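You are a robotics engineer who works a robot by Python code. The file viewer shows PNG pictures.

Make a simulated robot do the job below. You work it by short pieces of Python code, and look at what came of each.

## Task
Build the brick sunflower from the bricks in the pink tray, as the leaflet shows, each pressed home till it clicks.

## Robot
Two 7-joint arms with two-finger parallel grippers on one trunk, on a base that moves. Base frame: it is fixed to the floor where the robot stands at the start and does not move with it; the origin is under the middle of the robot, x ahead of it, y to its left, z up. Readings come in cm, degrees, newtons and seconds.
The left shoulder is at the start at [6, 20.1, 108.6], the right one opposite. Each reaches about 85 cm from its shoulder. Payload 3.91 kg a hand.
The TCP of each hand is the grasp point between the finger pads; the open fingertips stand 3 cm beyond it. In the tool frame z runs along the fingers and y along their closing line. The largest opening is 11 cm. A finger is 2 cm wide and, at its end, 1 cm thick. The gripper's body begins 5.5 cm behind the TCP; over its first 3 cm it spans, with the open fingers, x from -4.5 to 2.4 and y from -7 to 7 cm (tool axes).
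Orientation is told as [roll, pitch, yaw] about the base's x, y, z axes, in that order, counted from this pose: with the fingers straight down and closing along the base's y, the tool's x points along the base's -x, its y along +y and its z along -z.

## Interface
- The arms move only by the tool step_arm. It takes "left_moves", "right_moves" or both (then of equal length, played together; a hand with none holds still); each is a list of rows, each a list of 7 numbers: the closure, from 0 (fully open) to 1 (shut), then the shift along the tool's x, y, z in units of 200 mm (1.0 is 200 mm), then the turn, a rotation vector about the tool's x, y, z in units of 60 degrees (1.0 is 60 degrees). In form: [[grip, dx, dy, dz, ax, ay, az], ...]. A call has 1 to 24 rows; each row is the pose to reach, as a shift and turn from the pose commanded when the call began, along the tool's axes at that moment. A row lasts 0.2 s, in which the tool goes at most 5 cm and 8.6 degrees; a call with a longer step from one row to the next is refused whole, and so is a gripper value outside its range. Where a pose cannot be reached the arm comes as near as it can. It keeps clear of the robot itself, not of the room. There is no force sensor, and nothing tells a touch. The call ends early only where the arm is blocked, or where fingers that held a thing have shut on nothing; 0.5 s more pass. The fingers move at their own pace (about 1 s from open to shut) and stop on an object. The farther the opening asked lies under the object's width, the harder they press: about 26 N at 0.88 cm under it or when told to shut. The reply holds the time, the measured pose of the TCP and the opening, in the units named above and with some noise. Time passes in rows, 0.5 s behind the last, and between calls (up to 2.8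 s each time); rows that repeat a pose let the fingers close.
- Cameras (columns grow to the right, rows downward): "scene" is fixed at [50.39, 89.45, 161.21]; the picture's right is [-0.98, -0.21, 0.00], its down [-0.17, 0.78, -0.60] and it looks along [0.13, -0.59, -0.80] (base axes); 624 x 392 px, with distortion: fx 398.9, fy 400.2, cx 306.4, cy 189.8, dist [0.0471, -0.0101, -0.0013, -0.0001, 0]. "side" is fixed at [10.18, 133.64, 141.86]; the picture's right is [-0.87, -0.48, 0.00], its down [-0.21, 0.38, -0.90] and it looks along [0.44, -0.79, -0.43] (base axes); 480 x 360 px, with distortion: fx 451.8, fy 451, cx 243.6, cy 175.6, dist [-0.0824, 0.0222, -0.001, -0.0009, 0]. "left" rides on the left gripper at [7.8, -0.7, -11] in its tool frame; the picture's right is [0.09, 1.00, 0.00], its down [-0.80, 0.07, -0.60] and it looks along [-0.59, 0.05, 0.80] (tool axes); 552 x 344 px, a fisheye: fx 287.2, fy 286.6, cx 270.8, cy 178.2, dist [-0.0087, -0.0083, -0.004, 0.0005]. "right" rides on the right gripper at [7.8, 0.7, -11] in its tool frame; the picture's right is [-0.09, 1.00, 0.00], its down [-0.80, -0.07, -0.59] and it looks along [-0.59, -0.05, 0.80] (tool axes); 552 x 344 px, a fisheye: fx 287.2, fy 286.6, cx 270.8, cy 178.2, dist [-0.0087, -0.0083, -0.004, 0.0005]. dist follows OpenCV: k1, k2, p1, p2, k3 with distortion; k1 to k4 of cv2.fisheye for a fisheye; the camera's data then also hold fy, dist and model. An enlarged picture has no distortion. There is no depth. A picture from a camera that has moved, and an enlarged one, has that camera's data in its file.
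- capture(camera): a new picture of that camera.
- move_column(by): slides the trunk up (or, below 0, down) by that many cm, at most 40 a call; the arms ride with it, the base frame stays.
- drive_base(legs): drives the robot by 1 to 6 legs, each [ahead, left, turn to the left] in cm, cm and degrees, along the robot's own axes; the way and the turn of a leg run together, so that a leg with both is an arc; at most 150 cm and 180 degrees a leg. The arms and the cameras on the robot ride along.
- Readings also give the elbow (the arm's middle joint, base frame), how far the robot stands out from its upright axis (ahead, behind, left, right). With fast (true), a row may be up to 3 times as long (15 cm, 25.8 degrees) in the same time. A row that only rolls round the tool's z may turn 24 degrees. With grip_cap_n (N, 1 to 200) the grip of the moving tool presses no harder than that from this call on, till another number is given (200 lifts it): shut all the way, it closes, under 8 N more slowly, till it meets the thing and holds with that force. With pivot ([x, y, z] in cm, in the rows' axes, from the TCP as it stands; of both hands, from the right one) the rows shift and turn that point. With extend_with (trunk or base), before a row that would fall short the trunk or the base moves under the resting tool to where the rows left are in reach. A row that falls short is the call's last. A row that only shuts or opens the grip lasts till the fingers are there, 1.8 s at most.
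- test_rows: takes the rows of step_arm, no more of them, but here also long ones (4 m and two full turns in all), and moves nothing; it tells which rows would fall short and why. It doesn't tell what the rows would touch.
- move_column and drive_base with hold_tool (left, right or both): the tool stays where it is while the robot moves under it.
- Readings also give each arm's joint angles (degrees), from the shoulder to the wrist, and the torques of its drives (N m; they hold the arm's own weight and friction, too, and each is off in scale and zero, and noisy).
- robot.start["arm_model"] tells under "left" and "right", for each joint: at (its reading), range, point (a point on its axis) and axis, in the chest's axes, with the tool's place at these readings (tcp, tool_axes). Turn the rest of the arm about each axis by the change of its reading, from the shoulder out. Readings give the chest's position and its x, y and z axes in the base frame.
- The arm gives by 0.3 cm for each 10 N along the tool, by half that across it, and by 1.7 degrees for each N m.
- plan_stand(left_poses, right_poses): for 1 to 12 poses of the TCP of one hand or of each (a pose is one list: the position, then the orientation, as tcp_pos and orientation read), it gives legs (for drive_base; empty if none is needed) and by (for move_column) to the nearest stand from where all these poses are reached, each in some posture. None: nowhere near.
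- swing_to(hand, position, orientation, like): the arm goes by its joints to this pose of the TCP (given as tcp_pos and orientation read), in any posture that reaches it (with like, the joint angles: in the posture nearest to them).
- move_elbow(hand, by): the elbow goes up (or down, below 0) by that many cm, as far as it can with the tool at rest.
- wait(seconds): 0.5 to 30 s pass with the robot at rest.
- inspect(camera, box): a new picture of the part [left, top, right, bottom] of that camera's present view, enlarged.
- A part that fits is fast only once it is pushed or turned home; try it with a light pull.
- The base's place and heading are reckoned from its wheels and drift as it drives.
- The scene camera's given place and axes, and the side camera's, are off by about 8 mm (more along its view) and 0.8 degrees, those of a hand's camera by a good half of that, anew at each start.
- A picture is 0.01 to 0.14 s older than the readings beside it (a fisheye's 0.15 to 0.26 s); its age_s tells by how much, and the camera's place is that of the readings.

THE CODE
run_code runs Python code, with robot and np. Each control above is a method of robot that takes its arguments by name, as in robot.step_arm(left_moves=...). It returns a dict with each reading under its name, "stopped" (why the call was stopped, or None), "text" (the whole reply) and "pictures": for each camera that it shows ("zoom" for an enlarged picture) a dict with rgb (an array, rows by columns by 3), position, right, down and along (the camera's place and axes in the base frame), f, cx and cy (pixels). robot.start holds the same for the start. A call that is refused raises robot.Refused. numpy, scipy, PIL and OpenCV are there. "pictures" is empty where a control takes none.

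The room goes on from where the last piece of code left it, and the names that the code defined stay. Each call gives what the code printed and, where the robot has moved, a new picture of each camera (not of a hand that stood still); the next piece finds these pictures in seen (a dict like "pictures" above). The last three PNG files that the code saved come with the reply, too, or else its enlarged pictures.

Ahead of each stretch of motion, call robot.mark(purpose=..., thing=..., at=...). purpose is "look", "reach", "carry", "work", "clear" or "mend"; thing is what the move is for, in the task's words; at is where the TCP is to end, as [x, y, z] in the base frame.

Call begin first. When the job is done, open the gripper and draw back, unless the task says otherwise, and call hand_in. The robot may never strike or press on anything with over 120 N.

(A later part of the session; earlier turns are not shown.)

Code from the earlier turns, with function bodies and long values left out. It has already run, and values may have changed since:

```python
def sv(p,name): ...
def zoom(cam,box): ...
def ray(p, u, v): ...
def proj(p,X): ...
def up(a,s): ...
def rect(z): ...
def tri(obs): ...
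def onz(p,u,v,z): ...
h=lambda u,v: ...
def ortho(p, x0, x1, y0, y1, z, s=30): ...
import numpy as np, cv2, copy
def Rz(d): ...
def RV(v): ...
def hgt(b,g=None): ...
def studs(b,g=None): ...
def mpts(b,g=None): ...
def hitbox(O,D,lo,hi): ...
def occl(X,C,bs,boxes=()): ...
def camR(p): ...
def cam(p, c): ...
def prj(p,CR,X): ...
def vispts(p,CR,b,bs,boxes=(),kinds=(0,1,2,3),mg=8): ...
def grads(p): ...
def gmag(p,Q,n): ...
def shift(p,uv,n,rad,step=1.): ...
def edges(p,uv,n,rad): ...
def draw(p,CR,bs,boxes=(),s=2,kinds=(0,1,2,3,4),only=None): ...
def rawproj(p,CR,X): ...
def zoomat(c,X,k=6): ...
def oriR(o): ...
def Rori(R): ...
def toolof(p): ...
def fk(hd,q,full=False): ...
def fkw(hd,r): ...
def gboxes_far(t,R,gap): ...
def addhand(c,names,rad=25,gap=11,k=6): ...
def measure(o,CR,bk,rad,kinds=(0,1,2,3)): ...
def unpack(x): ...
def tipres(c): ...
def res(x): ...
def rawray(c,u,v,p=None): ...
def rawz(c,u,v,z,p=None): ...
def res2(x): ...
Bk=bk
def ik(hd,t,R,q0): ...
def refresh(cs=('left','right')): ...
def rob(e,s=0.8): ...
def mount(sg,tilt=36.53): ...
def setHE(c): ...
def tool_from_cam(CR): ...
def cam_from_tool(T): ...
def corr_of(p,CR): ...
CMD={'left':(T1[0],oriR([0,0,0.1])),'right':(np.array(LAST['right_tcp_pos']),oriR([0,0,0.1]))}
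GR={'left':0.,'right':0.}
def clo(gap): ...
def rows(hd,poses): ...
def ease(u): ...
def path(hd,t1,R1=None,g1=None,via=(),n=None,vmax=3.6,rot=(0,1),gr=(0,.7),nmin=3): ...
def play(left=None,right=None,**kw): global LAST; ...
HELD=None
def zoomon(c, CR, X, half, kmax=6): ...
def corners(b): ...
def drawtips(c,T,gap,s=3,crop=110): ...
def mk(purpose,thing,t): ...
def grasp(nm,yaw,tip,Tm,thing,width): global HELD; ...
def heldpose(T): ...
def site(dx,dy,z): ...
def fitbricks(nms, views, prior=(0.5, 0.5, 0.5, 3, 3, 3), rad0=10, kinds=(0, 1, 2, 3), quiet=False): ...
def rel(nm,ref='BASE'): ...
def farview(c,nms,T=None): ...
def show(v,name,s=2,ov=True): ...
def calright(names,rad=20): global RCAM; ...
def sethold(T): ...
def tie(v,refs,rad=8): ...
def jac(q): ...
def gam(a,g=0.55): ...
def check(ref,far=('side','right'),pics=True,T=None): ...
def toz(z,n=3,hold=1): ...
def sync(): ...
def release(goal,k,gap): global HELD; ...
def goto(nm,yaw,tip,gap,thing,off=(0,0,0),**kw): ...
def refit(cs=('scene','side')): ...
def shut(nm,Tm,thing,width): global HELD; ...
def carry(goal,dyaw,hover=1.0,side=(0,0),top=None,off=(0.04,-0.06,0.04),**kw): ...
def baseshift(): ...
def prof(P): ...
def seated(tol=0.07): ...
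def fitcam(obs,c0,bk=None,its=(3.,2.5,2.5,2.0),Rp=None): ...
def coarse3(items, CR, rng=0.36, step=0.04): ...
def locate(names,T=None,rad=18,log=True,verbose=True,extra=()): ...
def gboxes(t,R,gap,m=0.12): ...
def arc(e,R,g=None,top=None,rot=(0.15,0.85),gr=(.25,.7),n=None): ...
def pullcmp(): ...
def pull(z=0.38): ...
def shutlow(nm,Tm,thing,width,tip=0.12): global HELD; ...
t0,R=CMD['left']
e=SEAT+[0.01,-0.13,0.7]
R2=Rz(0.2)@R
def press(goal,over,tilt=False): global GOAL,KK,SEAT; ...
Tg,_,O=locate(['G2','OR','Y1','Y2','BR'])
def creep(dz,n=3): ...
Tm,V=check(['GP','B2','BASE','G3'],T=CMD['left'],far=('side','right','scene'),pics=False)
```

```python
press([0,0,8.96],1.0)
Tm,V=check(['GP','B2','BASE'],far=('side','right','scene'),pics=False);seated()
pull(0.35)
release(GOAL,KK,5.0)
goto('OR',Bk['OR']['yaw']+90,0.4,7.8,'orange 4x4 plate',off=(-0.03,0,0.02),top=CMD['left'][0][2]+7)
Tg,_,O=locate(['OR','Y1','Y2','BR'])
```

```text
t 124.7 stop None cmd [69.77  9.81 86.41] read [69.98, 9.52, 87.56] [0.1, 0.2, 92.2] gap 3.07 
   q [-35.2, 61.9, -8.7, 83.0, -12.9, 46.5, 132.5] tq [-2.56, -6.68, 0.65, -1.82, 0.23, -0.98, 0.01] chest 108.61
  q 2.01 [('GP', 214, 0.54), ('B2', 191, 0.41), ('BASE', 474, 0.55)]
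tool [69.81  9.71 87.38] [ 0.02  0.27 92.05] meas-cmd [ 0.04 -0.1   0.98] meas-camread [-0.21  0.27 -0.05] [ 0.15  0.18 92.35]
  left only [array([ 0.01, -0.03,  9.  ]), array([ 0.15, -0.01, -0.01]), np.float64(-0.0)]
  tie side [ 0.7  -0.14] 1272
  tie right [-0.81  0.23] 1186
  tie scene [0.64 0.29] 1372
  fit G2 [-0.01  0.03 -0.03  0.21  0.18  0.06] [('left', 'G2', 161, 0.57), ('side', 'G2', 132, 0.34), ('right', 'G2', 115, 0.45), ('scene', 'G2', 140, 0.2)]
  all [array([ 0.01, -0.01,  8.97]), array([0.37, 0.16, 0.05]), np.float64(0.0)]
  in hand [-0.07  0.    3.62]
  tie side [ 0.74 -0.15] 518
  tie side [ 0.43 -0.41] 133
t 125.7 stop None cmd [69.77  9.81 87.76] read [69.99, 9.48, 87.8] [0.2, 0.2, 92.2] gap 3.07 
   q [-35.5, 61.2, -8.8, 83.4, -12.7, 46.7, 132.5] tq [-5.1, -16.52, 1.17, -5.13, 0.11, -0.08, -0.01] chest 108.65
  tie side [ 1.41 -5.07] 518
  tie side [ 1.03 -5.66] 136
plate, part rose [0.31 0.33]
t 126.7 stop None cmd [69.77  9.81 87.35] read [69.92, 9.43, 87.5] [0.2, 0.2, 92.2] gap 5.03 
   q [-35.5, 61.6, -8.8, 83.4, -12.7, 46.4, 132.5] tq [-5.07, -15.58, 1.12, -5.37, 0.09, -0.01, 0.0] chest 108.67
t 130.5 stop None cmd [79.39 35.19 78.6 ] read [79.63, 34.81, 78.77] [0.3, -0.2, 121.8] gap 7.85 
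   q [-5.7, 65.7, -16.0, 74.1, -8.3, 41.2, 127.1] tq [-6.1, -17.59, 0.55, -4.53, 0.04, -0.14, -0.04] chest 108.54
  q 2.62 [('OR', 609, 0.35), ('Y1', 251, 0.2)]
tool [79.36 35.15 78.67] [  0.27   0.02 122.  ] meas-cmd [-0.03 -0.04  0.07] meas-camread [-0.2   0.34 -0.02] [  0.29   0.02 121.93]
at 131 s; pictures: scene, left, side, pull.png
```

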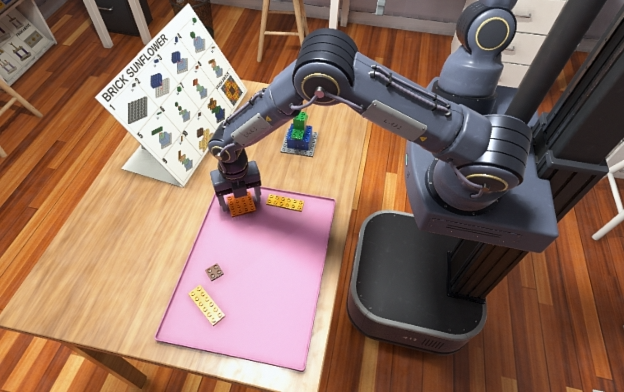

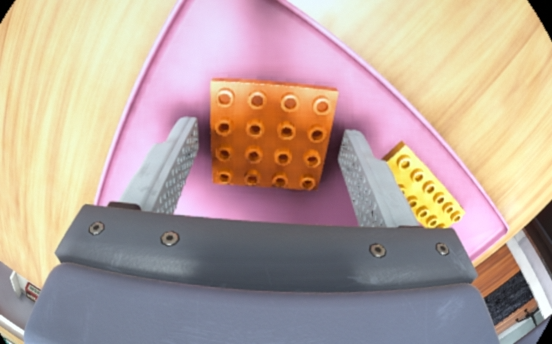

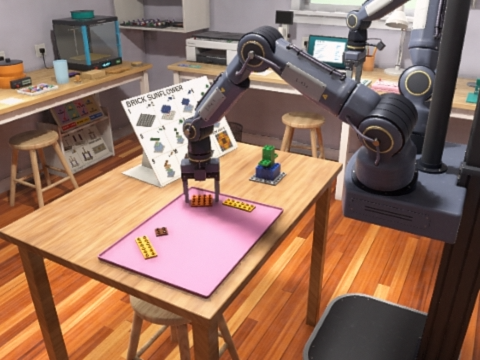

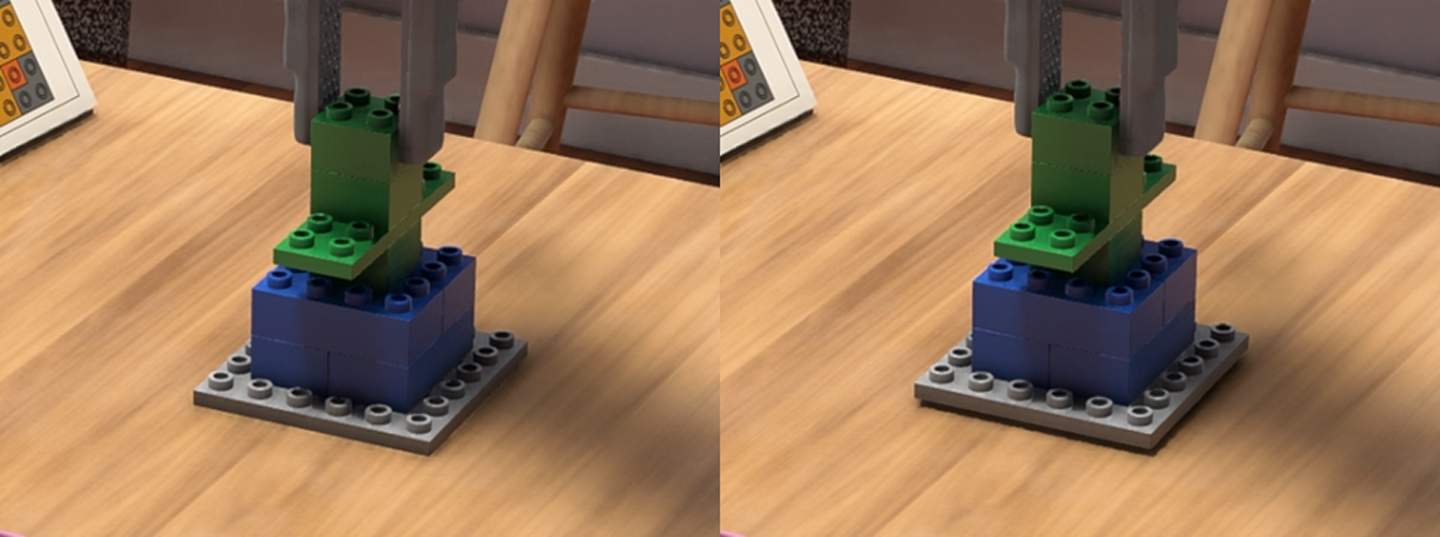

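```python
V=refit(('side',))
shutlow('OR',Tg,'orange 4x4 plate',6.4)
carry([0,0,10.88],90,hover=1.6,off=(0.02,-0.09,0.0),top=97);creep(0.85)
Tm,V=check(['GP','B2','BASE'],T=CMD['left'],far=('side','right','scene'),pics=False)
show(V[1],'a.png',2);show(V[2],'b.png',1.5)
```

```text
fit BASE [-0.09 -0.07  0.    0.    0.    0.22] [('side', 'BASE', 513, 0.39), ('side', 'B1', 26, 0.82), ('side', 'B3', 59, 0.48), ('side', 'B4', 237, 0.44), ('side', 'B2', 106, 0.36), ('side', 'G1', 32, 0.26), ('side', 'GP', 232, 0.34), ('side', 'G3', 48, 0.48), ('side', 'G2', 201, 0.36)]
base [69.71  9.7  74.79] 2.29
t 131.8 stop None cmd [79.39 35.24 78.26] read [79.5, 34.88, 78.39] [0.1, -0.1, 121.8] gap 6.26 
   q [-5.7, 66.0, -16.1, 74.1, -8.3, 40.7, 127.1] tq [-5.3, -16.6, 0.51, -4.0, 0.03, -0.01, -0.05] chest 108.54
t 135.7 stop None cmd [69.69  9.79 90.39] read [69.77, 9.5, 90.48] [0.2, 0.0, 92.1] gap 6.26 
   q [-36.0, 58.2, -8.0, 83.3, -13.3, 50.1, 132.8] tq [-4.76, -15.99, 0.88, -5.21, 0.06, -0.14, 0.03] chest 108.53
t 136.6 stop None cmd [69.69  9.79 89.54] read [69.99, 9.53, 89.58] [0.2, -0.1, 92.1] gap 6.26 
   q [-35.8, 59.1, -8.2, 83.4, -13.3, 49.2, 132.8] tq [-5.19, -15.88, 1.09, -5.23, 0.09, -0.15, 0.05] chest 108.53
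  q 2.16 [('GP', 165, 0.65), ('B2', 114, 0.5), ('BASE', 352, 0.49)]
tool [69.73  9.69 89.59] [ 0.22  0.07 92.11] meas-cmd [ 0.04 -0.1   0.04] meas-camread [-0.18  0.25 -0.05] [ 0.28  0.04 92.1 ]
  left only [array([ 0.02, -0.09, 11.69]), array([-0.09,  0.18, -0.18]), np.float64(-0.0)]
  tie side [-0.09  0.02] 1341
  tie right [ 1.48 -0.17] 1223
  tie scene [0.14 0.62] 1391
  fit OR [-0.   -0.    0.01 -0.1   0.08  0.05] [('left', 'OR', 576, 0.3), ('side', 'OR', 502, 0.4), ('right', 'OR', 417, 1.08), ('scene', 'OR', 536, 0.16)]
  all [array([ 0.02, -0.1 , 11.69]), array([-0.18,  0.26, -0.13]), np.float64(-0.0)]
  in hand [ 0.08 -0.01  3.1 ]
at 137 s; pictures: scene, left, side, a.png, b.png
```

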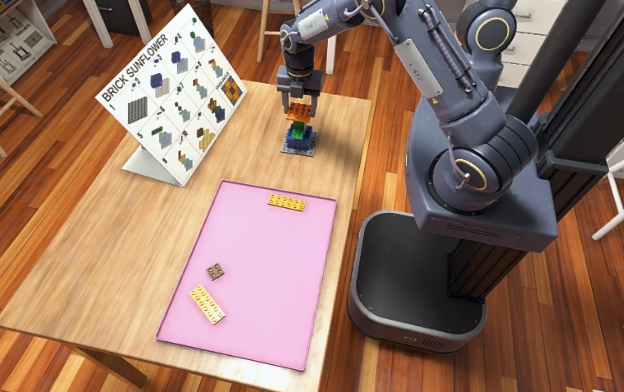

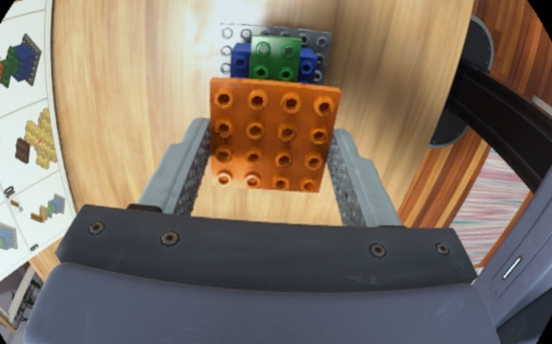

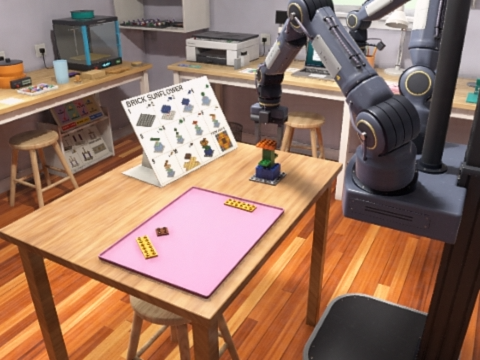

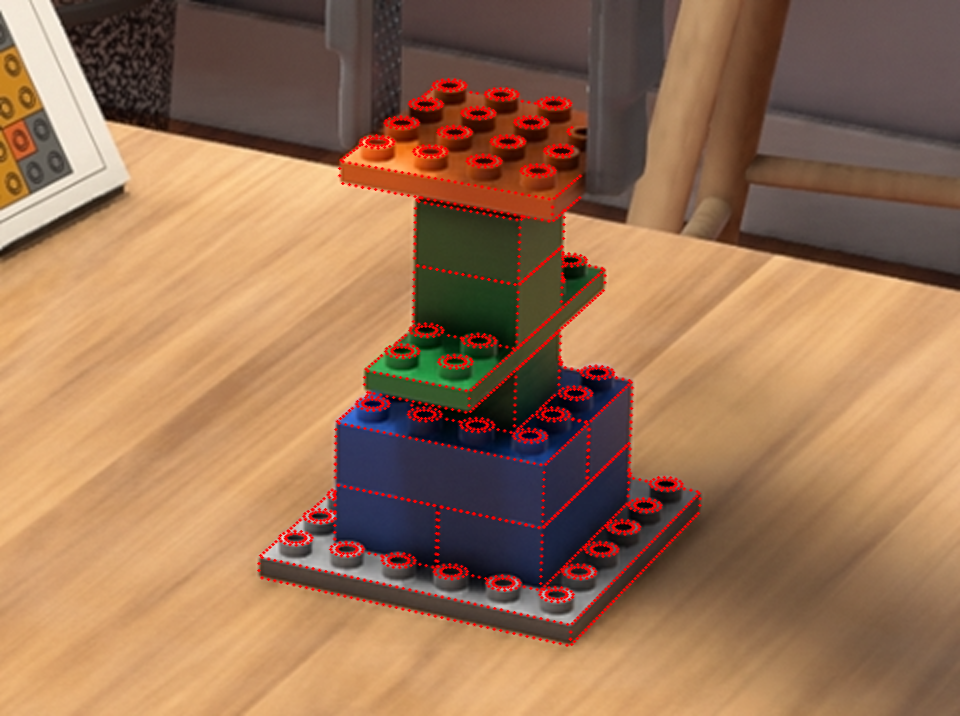

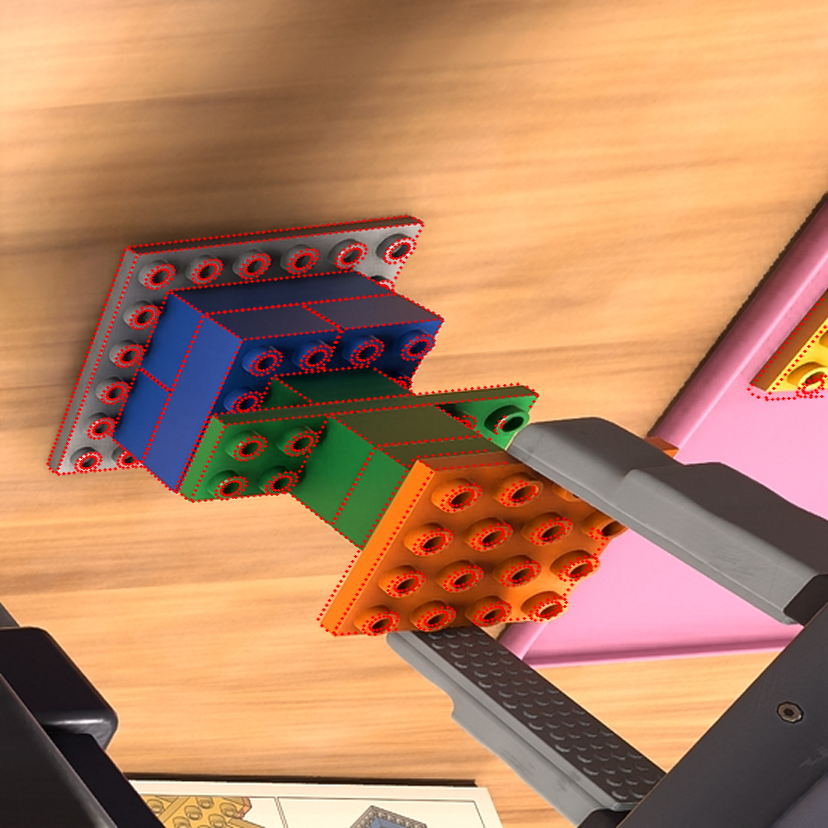

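```python
press([0,0,10.88],1.0)
Tm,V=check(['GP','B2','BASE'],far=('side','scene'),pics=False);show(V[1],'a.png',2,ov=False)
def retray(nms,cs=('scene','side')):
    for k in nms:
        b=Bk[k];p0=b['pos'].copy();Vs=[farview(c,[k]) for c in cs];items=[]
        for p,CR,bx,w in Vs:
            idx,uv,n,K=vispts(p,CR,b,list(Bk.values()),bx);items.append((p,b['pos']+mpts(b)[0][idx]@b['R'].T,n,CR))
        s=np.arange(-.8,.81,.03);D=np.stack(np.meshgrid(s,s,[0.]),-1).reshape(-1,3)
        sc=sum(np.sqrt(gmag(p,prj(p,C,X[:,None]+D[None]),n)).sum(0) for p,X,n,C in items)
        b['pos']=b['pos']+D[sc.argmax()]
        fitbricks([k],Vs,prior=(.5,.5,.0001,.0001,.0001,3),rad0=0)
        b['yaw']=np.degrees(np.arctan2(b['R'][1,0],b['R'][0,0]));print(k,np.round(b['pos'],2),round(b['yaw'],2),'moved',np.round(b['pos']-p0,2))
retray(['Y1','Y2','BR'])
```

```text
t 138.3 stop None cmd [69.67  9.88 87.73] read [69.91, 9.53, 88.92] [0.1, -0.1, 92.1] gap 6.26 
   q [-35.5, 60.2, -8.4, 83.2, -13.3, 48.2, 132.7] tq [-2.23, -6.51, 0.65, -2.01, 0.23, -1.01, -0.04] chest 108.69
  q 2.17 [('GP', 152, 0.66), ('B2', 113, 0.38), ('BASE', 347, 0.46)]
tool [69.72  9.78 88.75] [ 0.03  0.02 92.23] meas-cmd [ 0.04 -0.11  1.02] meas-camread [-0.21  0.2  -0.07] [ 0.08 -0.03 92.19]
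  left only [array([ 0.01, -0.  , 10.85]), array([-0.03,  0.  , -0.06]), np.float64(-0.0)]
  tie side [-0.54  0.6 ] 1310
  tie scene [-0.09  1.43] 1368
  fit OR [ 0.   -0.02  0.03 -0.12  0.05  0.03] [('left', 'OR', 574, 0.37), ('side', 'OR', 499, 0.43), ('scene', 'OR', 528, 0.18)]
  all [array([ 0.02, -0.02, 10.89]), array([-0.15,  0.06, -0.03]), np.float64(-0.0)]
  in hand [ 0.1  -0.01  3.07]
  fit Y1 [-0.01  0.01  0.   -0.    0.   -0.4 ] [('scene', 'Y1', 504, 0.11), ('side', 'Y1', 468, 0.26)]
Y1 [67.9  32.   75.22] -1.0 moved [-0.36 -0.13  0.  ]
  fit Y2 [ 0.01  0.01  0.   -0.   -0.   -0.4 ] [('scene', 'Y2', 509, 0.18), ('side', 'Y2', 495, 0.17)]
Y2 [78.13 62.38 75.22] -34.69 moved [-0.07 -0.16  0.  ]
  fit BR [ 0.   -0.01 -0.   -0.   -0.   -0.43] [('scene', 'BR', 194, 0.31), ('side', 'BR', 186, 0.32)]
BR [79.14 54.67 75.22] -42.65 moved [-0.14 -0.18 -0.  ]
at 138 s; pictures: scene, left, side, a.png
```

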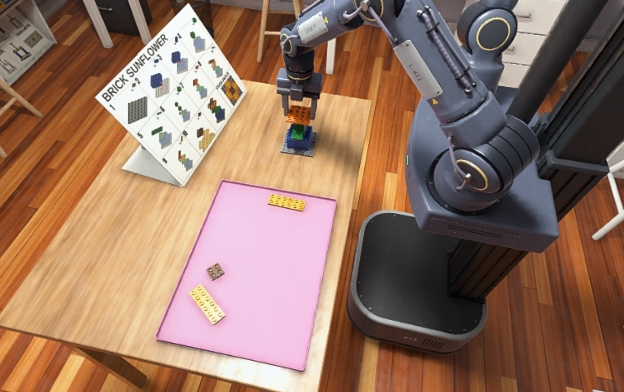

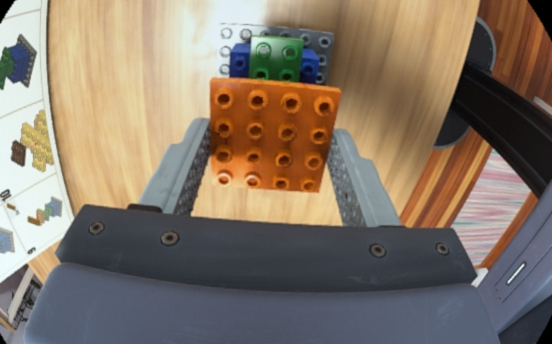

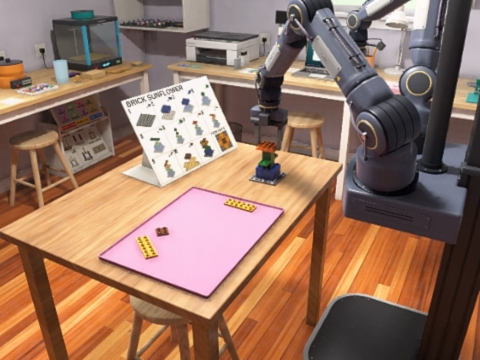

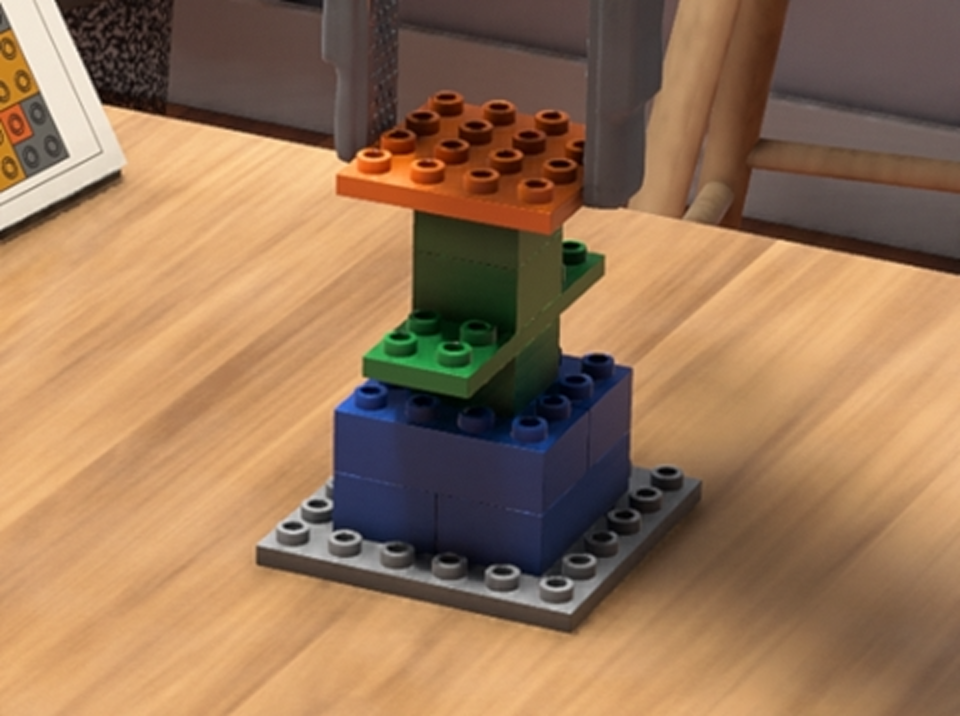

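```python
seated();pull(0.35)
release(GOAL,KK,8.0)
goto('Y2',Bk['Y2']['yaw']+90,0.45,11,'first yellow 2x6 plate',off=(-0.05,0.03,0.0),top=CMD['left'][0][2]+6.5)
Tg,_,O=locate(['Y2','BR','Y1'])
V=refit(('side',))
```

```text
tie side [-0.49  0.58] 518
  tie side [-0.73  0.11] 506
t 139.3 stop None cmd [69.67  9.88 89.08] read [69.85, 9.55, 89.08] [0.2, 0.0, 92.1] gap 6.26 
   q [-35.7, 59.5, -8.5, 83.6, -13.1, 48.4, 132.6] tq [-5.36, -16.43, 1.29, -5.24, 0.12, -0.02, -0.01] chest 108.58
  tie side [ 0.21 -4.21] 518
  tie side [-0.44 -4.98] 509
plate, part rose [0.3  0.32]
t 140.4 stop None cmd [69.67  9.88 88.67] read [69.76, 9.59, 88.93] [0.3, -0.1, 92.1] gap 8.01 
   q [-35.7, 59.9, -8.5, 83.7, -13.1, 48.1, 132.6] tq [-4.69, -15.57, 1.22, -5.32, 0.11, -0.04, -0.04] chest 108.59
t 145.9 stop None cmd [78.18 62.35 78.67] read [78.47, 62.03, 78.73] [-0.1, 0.0, 55.3] gap 10.96 
   q [29.3, 62.6, -1.0, 55.9, -20.6, 53.0, 36.8] tq [-6.0, -18.65, 1.55, -5.59, 0.09, 0.01, 0.04] chest 108.56
  q 2.58 [('Y2', 495, 0.31), ('BR', 175, 0.69)]
tool [78.03 62.44 78.71] [-0.04  0.05 55.35] meas-cmd [-0.15  0.09  0.04] meas-camread [-0.48  0.49 -0.12] [-0.01  0.03 55.28]
  fit BASE [-0.11  0.02  0.    0.    0.   -0.08] [('side', 'BASE', 511, 0.36), ('side', 'B1', 28, 0.96), ('side', 'B3', 61, 0.47), ('side', 'B4', 234, 0.43), ('side', 'B2', 106, 0.44), ('side', 'G1', 32, 0.32), ('side', 'GP', 225, 0.4), ('side', 'G3', 37, 0.12), ('side', 'G2', 10, 0.04), ('side', 'OR', 610, 0.4)]
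base [69.61  9.72 74.79] 2.21
at 146 s; pictures: scene, left, side, pull.png
```

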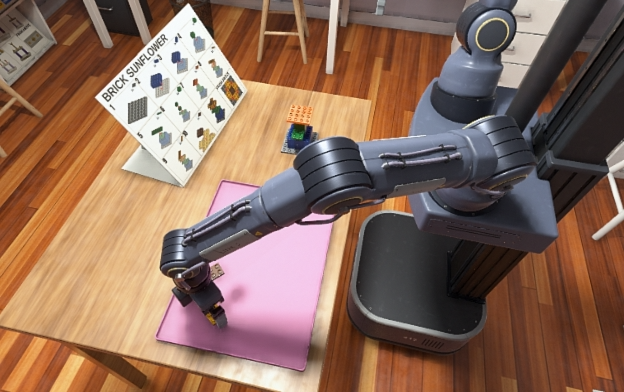

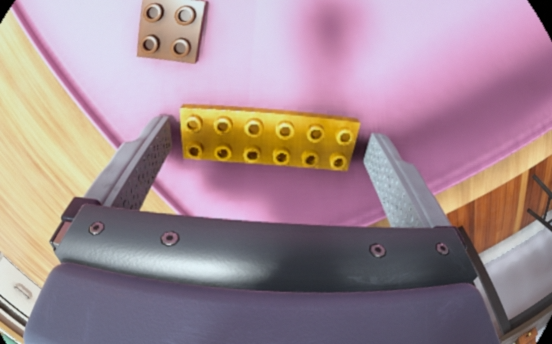

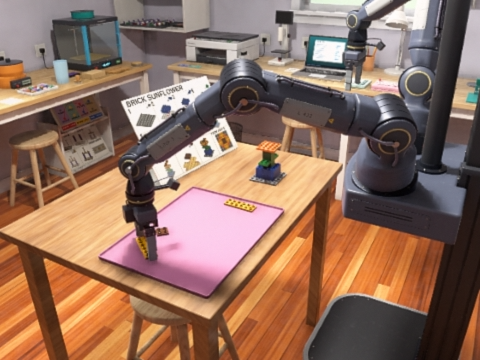

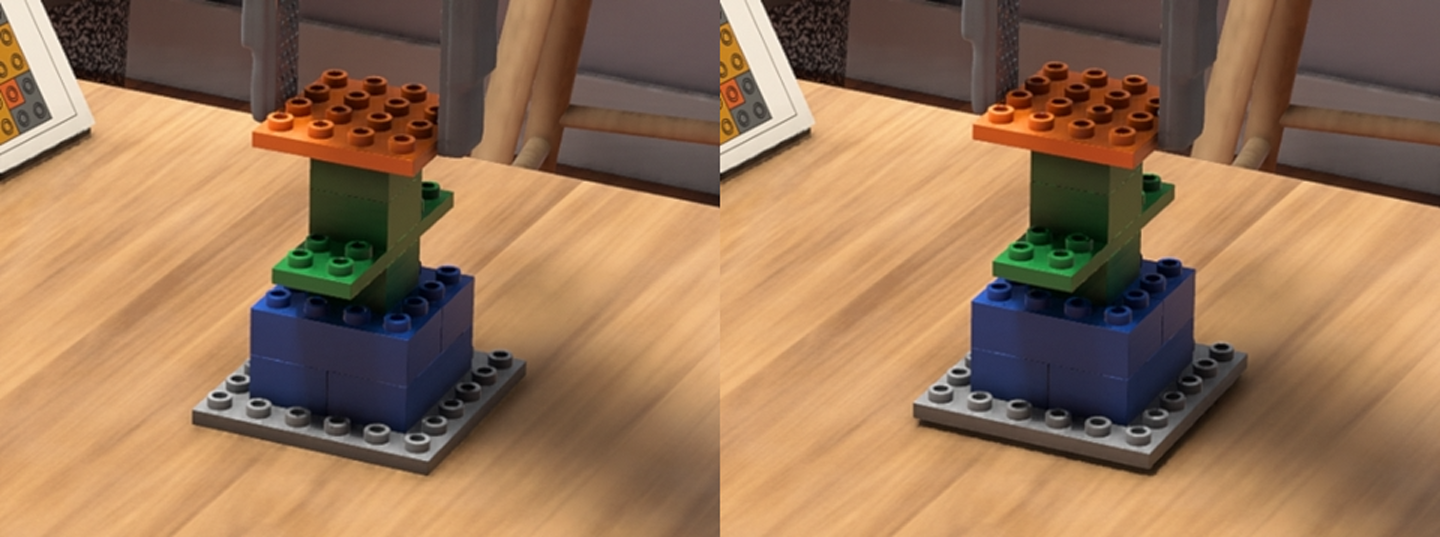

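```python
shutlow('Y2',Tg,'first yellow 2x6 plate',9.6,tip=0.17)
carry([0,0,11.52],0,hover=1.6,off=(0.04,-0.1,0.03),top=97.5);creep(0.85)
Tm,V=check(['OR','BASE','B2','B4'],T=CMD['left'],far=('side',),pics=False)
show(V[1],'a.png',2);show(V[0],'b.png',2)
```

```text
t 147.3 stop None cmd [78.28 62.29 78.35] read [78.5, 62.03, 78.5] [0.1, 0.1, 55.3] gap 9.47 
   q [29.3, 63.3, -1.1, 55.2, -20.6, 53.3, 36.8] tq [-5.62, -18.97, 1.43, -5.77, 0.04, 0.05, -0.01] chest 108.56
t 153.0 stop None cmd [69.57  9.82 91.05] read [69.73, 9.56, 91.24] [-0.1, -0.1, 2.2] gap 9.47 
   q [-24.4, 57.4, 10.5, 83.9, -32.3, 54.6, 55.6] tq [-4.86, -15.3, 2.72, -4.96, 0.05, -0.11, 0.03] chest 108.59
t 154.1 stop None cmd [69.57  9.82 90.2 ] read [69.69, 9.56, 90.37] [-0.1, -0.1, 2.2] gap 9.47 
   q [-24.4, 58.2, 10.1, 84.0, -32.6, 53.6, 55.8] tq [-5.28, -15.49, 2.62, -4.83, 0.0, -0.14, 0.05] chest 108.59
  q 2.36 [('OR', 266, 0.4), ('BASE', 387, 0.44), ('B2', 112, 0.53), ('B4', 109, 0.55)]
tool [69.6   9.76 90.23] [-0.19  0.01  2.26] meas-cmd [ 0.03 -0.06  0.03] meas-camread [-0.05  0.17 -0.16] [-0.08  0.09  2.17]
  left only [array([ 0.11,  0.02, 12.34]), array([-0.22, -0.32,  0.15]), np.float64(-90.0)]
  tie side [-0.17 -0.03] 1536
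  fit Y2 [-0.01 -0.    0.02 -0.1   0.17 -0.06] [('left', 'Y2', 465, 0.33), ('side', 'Y2', 304, 0.52)]
  all [array([ 0.1 ,  0.02, 12.36]), array([-0.31, -0.15,  0.09]), np.float64(-90.0)]
  in hand [-0.11 -0.01  3.08]
at 154 s; pictures: scene, left, side, a.png, b.png
```

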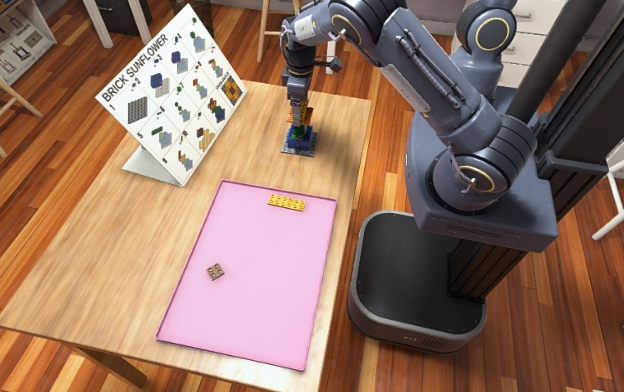

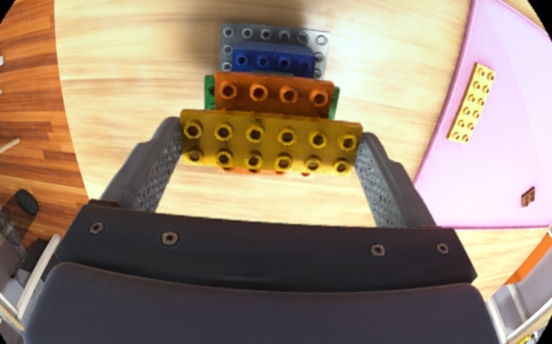

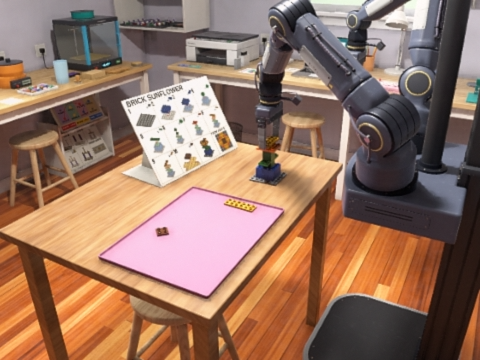

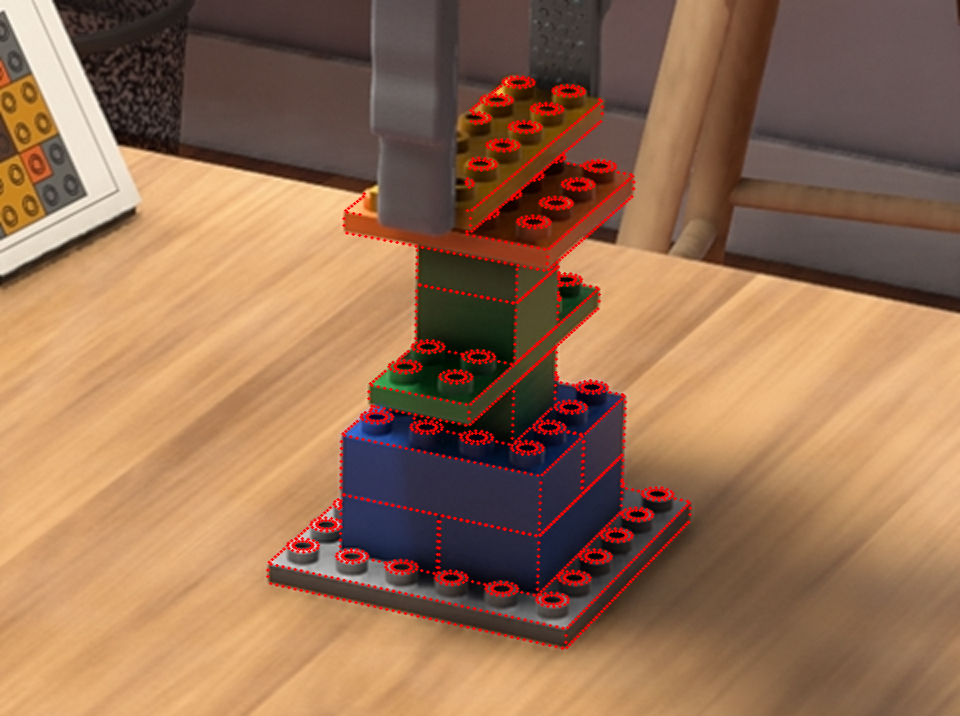

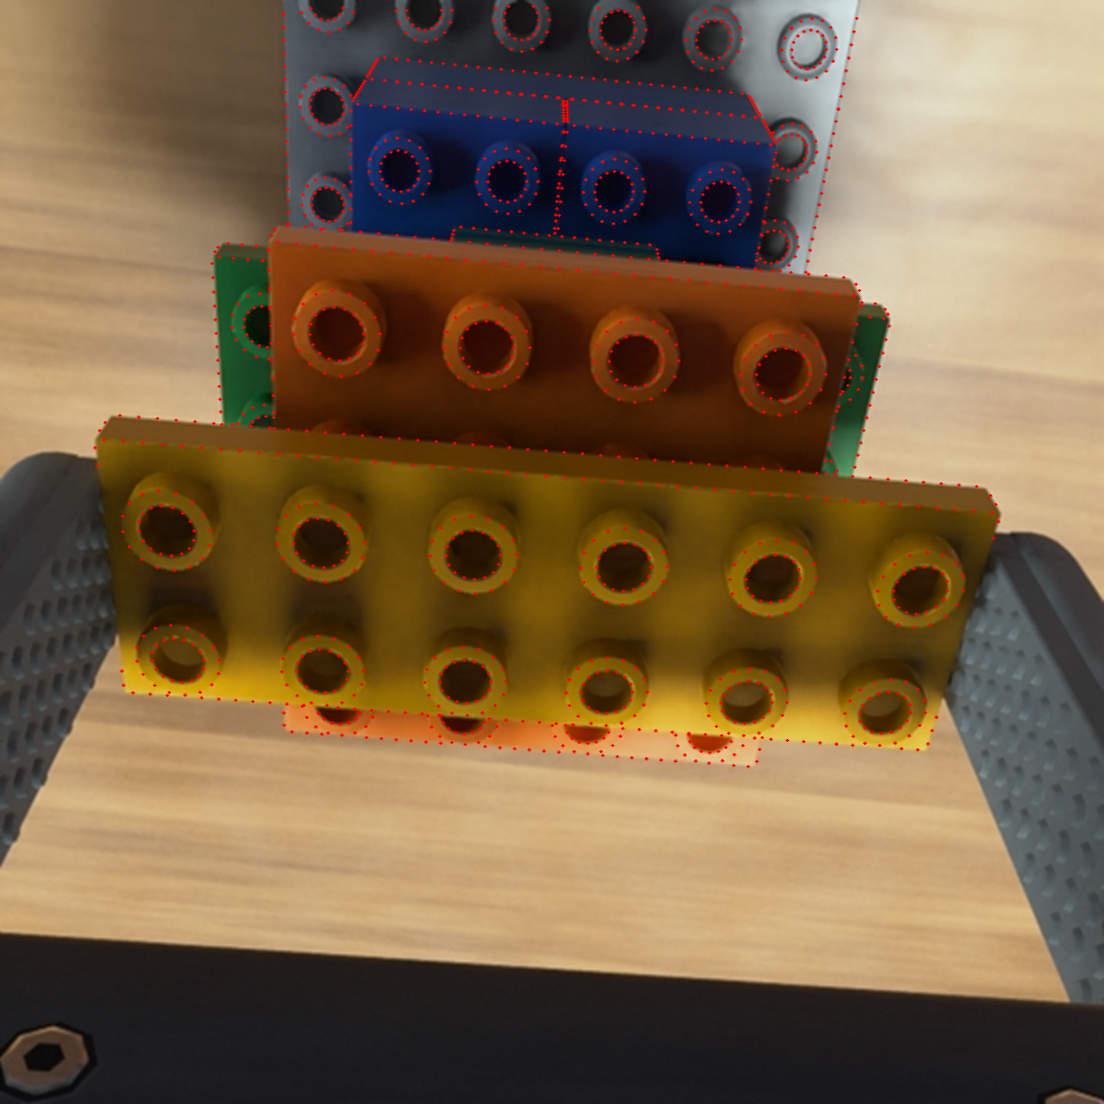

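```python
press([0,0,11.52],1.25)
Tm,V=check(['OR','BASE','B2','B4'],far=('side',),pics=False);show(V[1],'a.png',2,ov=False)
retray(['Y1','BR'])
```

```text
t 155.9 stop None cmd [69.47  9.8  88.11] read [69.53, 9.46, 89.56] [0.0, -0.4, 2.1] gap 9.51 
   q [-23.6, 59.7, 10.9, 83.8, -34.5, 53.0, 57.1] tq [-2.63, -3.95, 0.2, 0.04, 0.19, -1.25, 0.04] chest 108.71
  q 2.32 [('OR', 328, 0.38), ('BASE', 390, 0.44), ('B2', 104, 0.51), ('B4', 109, 0.51)]
tool [69.51  9.72 89.36] [ 0.02 -0.17  2.17] meas-cmd [ 0.04 -0.08  1.25] meas-camread [-0.01  0.18 -0.18] [ 0.14 -0.13  2.17]
  left only [array([ 0.04, -0.01, 11.47]), array([ 0.09, -0.33,  0.1 ]), np.float64(-90.0)]
  tie side [0.16 0.53] 1491
  fit Y2 [-0.02 -0.    0.03 -0.15  0.25 -0.07] [('left', 'Y2', 471, 0.34), ('side', 'Y2', 306, 0.52)]
  all [array([ 0.01, -0.01, 11.5 ]), array([-0.05, -0.07,  0.03]), np.float64(-90.0)]
  in hand [-0.1  -0.01  3.06]
  fit Y1 [-0.01  0.    0.   -0.    0.   -0.02] [('scene', 'Y1', 504, 0.12), ('side', 'Y1', 464, 0.27)]
Y1 [67.9  32.02 75.22] -1.02 moved [-0.    0.01  0.  ]
  fit BR [ 0.02 -0.01 -0.   -0.   -0.    0.03] [('scene', 'BR', 195, 0.3), ('side', 'BR', 185, 0.33)]
BR [79.14 54.67 75.22] -42.63 moved [-0. -0. -0.]
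at 156 s; pictures: scene, left, side, a.png
```

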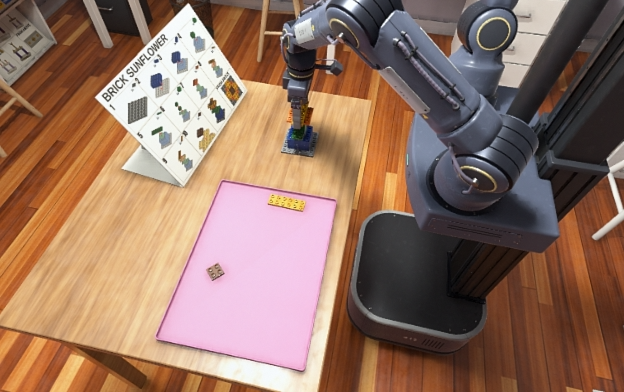

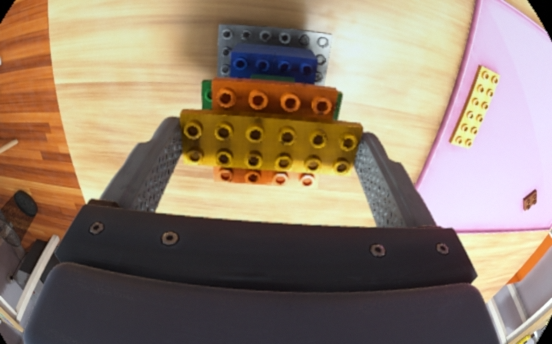

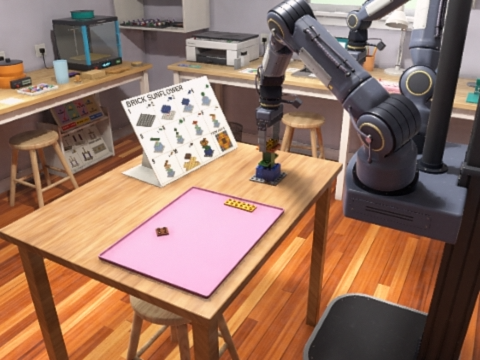

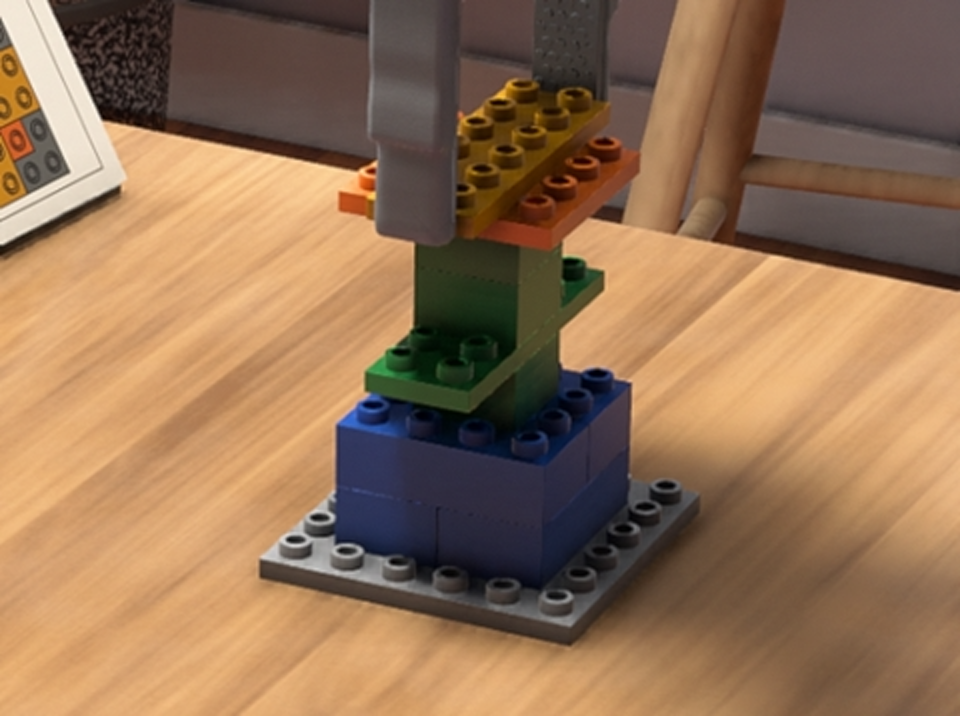

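```python
seated();pull(0.35)
release(GOAL,KK,11)
goto('Y1',Bk['Y1']['yaw']+90,0.45,11,'second yellow 2x6 plate',off=(0,-0.06,0.04),top=CMD['left'][0][2]+8)
Tg,_,O=locate(['Y1','BR'])
V=refit(('side',));show(V[0],'a.png',2)
```

```text
tie side [0.43 0.3 ] 518
  tie side [-0.05  0.23] 306
t 157.0 stop None cmd [69.47  9.8  89.71] read [69.56, 9.44, 89.93] [-0.1, 0.0, 2.1] gap 9.47 
   q [-23.6, 58.9, 11.1, 84.2, -34.0, 53.3, 56.8] tq [-5.06, -16.37, 3.26, -4.84, 0.09, -0.15, 0.04] chest 108.71
  tie side [ 2.66 -5.74] 518
  tie side [ 1.34 -6.23] 309
plate, part rose [0.38 0.4 ]
t 158.0 stop None cmd [69.47  9.8  89.3 ] read [69.54, 9.56, 89.32] [0.0, 0.1, 2.1] gap 10.97 
   q [-23.6, 59.4, 10.9, 84.1, -34.1, 52.9, 56.8] tq [-5.17, -15.8, 3.04, -4.88, 0.09, -0.01, 0.01] chest 108.72
t 162.9 stop None cmd [67.9  32.08 78.63] read [68.17, 31.9, 78.87] [0.1, -0.2, 88.8] gap 10.97 
   q [-11.3, 56.8, -15.1, 102.4, -18.9, 24.1, 109.2] tq [-4.87, -13.97, 1.03, -3.04, 0.1, -0.03, -0.04] chest 108.67
  q 2.27 [('Y1', 478, 0.31)]
tool [67.77 32.03 78.82] [ 0.21 -0.01 89.04] meas-cmd [-0.13 -0.04  0.19] meas-camread [-0.4   0.21  0.17] [ 0.21 -0.02 88.82]
  fit BASE [-0.07 -0.09  0.   -0.    0.    0.06] [('side', 'BASE', 323, 0.39), ('side', 'B1', 7, 0.98), ('side', 'B3', 52, 0.44), ('side', 'B4', 166, 0.5), ('side', 'B2', 103, 0.41), ('side', 'G1', 31, 0.34), ('side', 'GP', 107, 0.39), ('side', 'G3', 25, 0.17), ('side', 'OR', 173, 0.45), ('side', 'Y2', 206, 0.42)]
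base [69.53  9.63 74.79] 2.27
at 163 s; pictures: scene, left, side, pull.png, a.png
```

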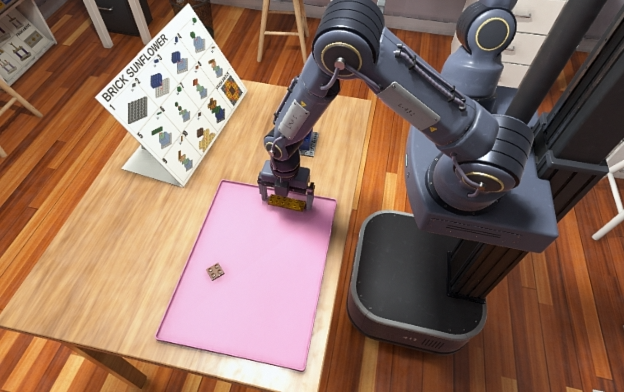

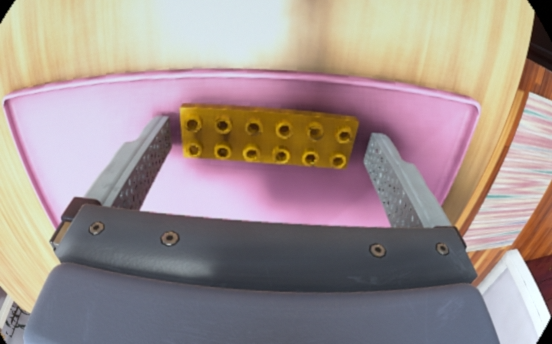

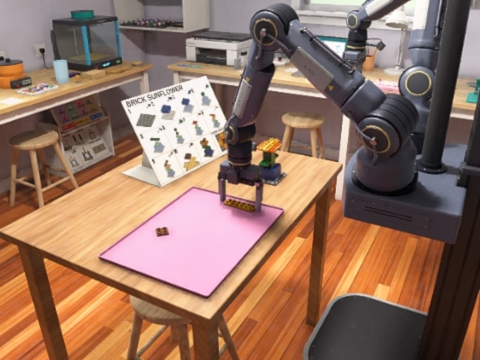

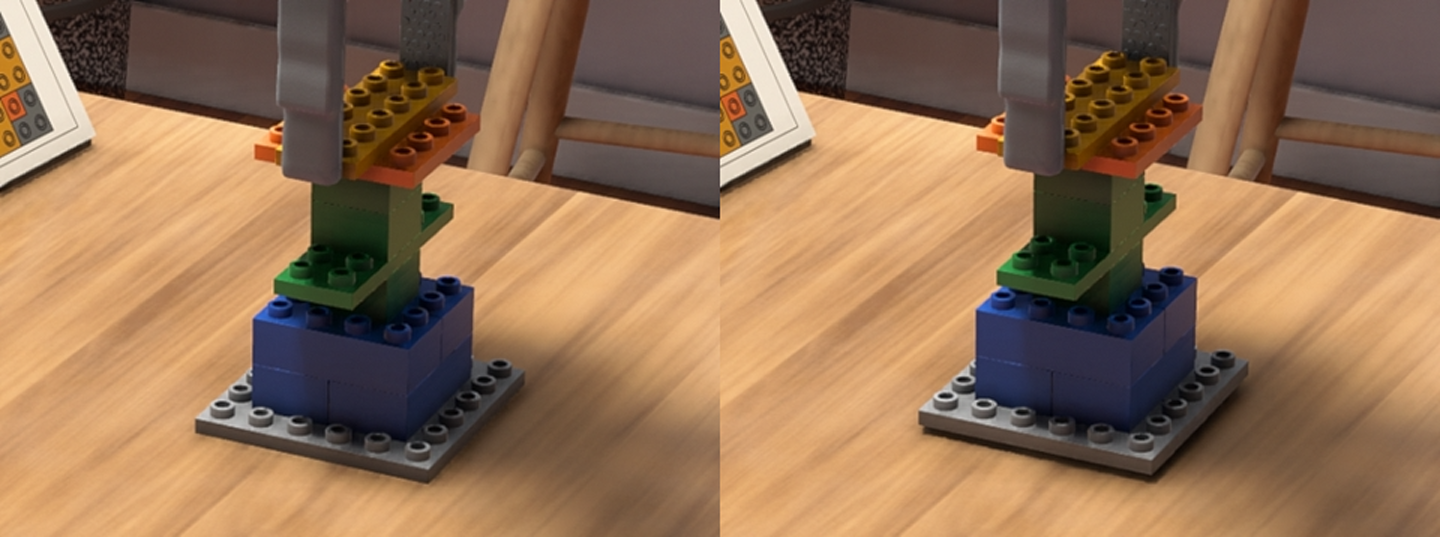

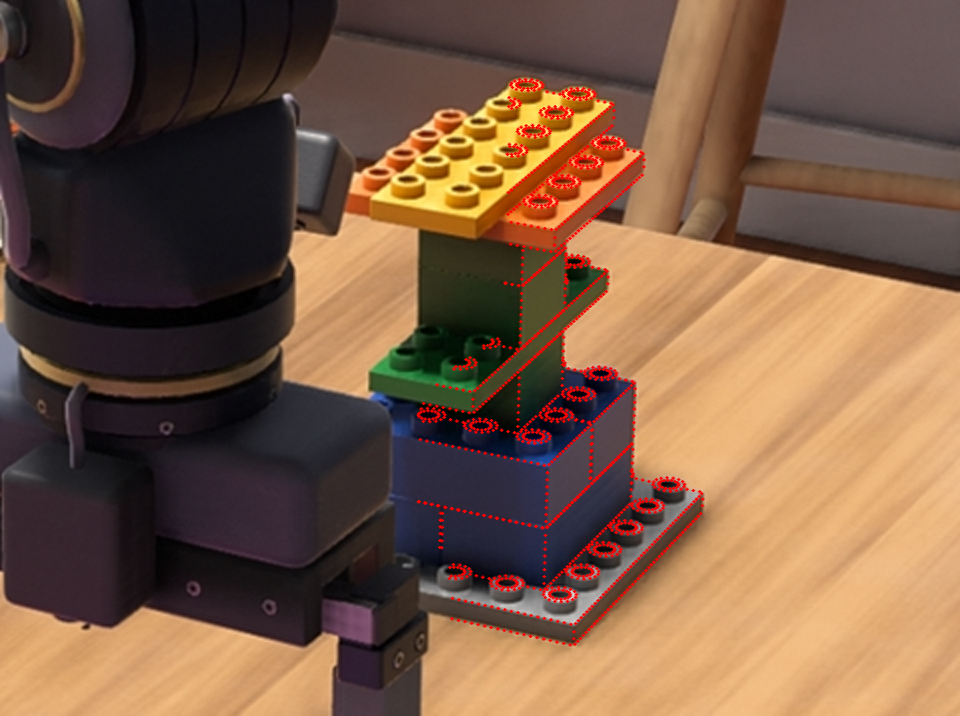

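```python
shutlow('Y1',Tg,'second yellow 2x6 plate',9.6,tip=0.21)
carry([0,0,12.16],90,hover=1.6,off=(0.04,-0.1,0.03),top=98.5);creep(0.85)
Tm,V=check(['OR','Y2','BASE','B2','GP'],T=CMD['left'],far=('side','scene'),pics=False)
show(V[1],'a.png',2,ov=False)
```

```text
t 164.3 stop None cmd [68.03 32.06 78.24] read [68.14, 31.69, 78.34] [0.1, 0.1, 88.9] gap 9.47 
   q [-11.0, 57.4, -14.9, 102.1, -18.8, 23.6, 109.0] tq [-4.66, -14.27, 0.35, -3.57, -0.07, -0.32, 0.0] chest 108.67
t 168.2 stop None cmd [69.49  9.73 91.73] read [69.57, 9.4, 91.96] [0.2, -0.1, 91.9] gap 9.47 
   q [-36.7, 56.5, -8.1, 83.5, -12.9, 51.6, 132.6] tq [-4.65, -15.67, 1.43, -5.67, 0.09, 0.0, 0.03] chest 108.53
t 169.1 stop None cmd [69.49  9.73 90.88] read [69.74, 9.72, 91.11] [0.2, 0.0, 91.9] gap 9.47 
   q [-36.4, 57.4, -8.2, 83.7, -12.9, 50.6, 132.5] tq [-4.69, -15.37, 1.12, -5.53, 0.05, -0.13, 0.0] chest 108.54
  q 2.14 [('OR', 134, 0.29), ('Y2', 295, 0.47), ('BASE', 333, 0.58), ('B2', 77, 0.7), ('GP', 52, 0.5)]
tool [69.47  9.66 91.  ] [-0.01  0.17 92.03] meas-cmd [-0.03 -0.08  0.12] meas-camread [-0.2   0.18  0.09] [ 0.24  0.12 91.88]
  left only [array([-0.05,  0.06, 13.09]), array([-0.12, -0.19, -0.25]), np.float64(-0.0)]
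  tie side [-0.12  0.31] 1800
  tie scene [0.24 0.79] 1798
  fit Y1 [ 0.01  0.02 -0.02  0.07  0.31  0.16] [('left', 'Y1', 460, 0.4), ('side', 'Y1', 422, 0.54), ('scene', 'Y1', 429, 0.46)]
  all [array([-0.04,  0.08, 13.07]), array([-0.04,  0.12, -0.1 ]), np.float64(-0.0)]
  in hand [-0.06 -0.02  3.14]
at 169 s; pictures: scene, left, side, a.png
```

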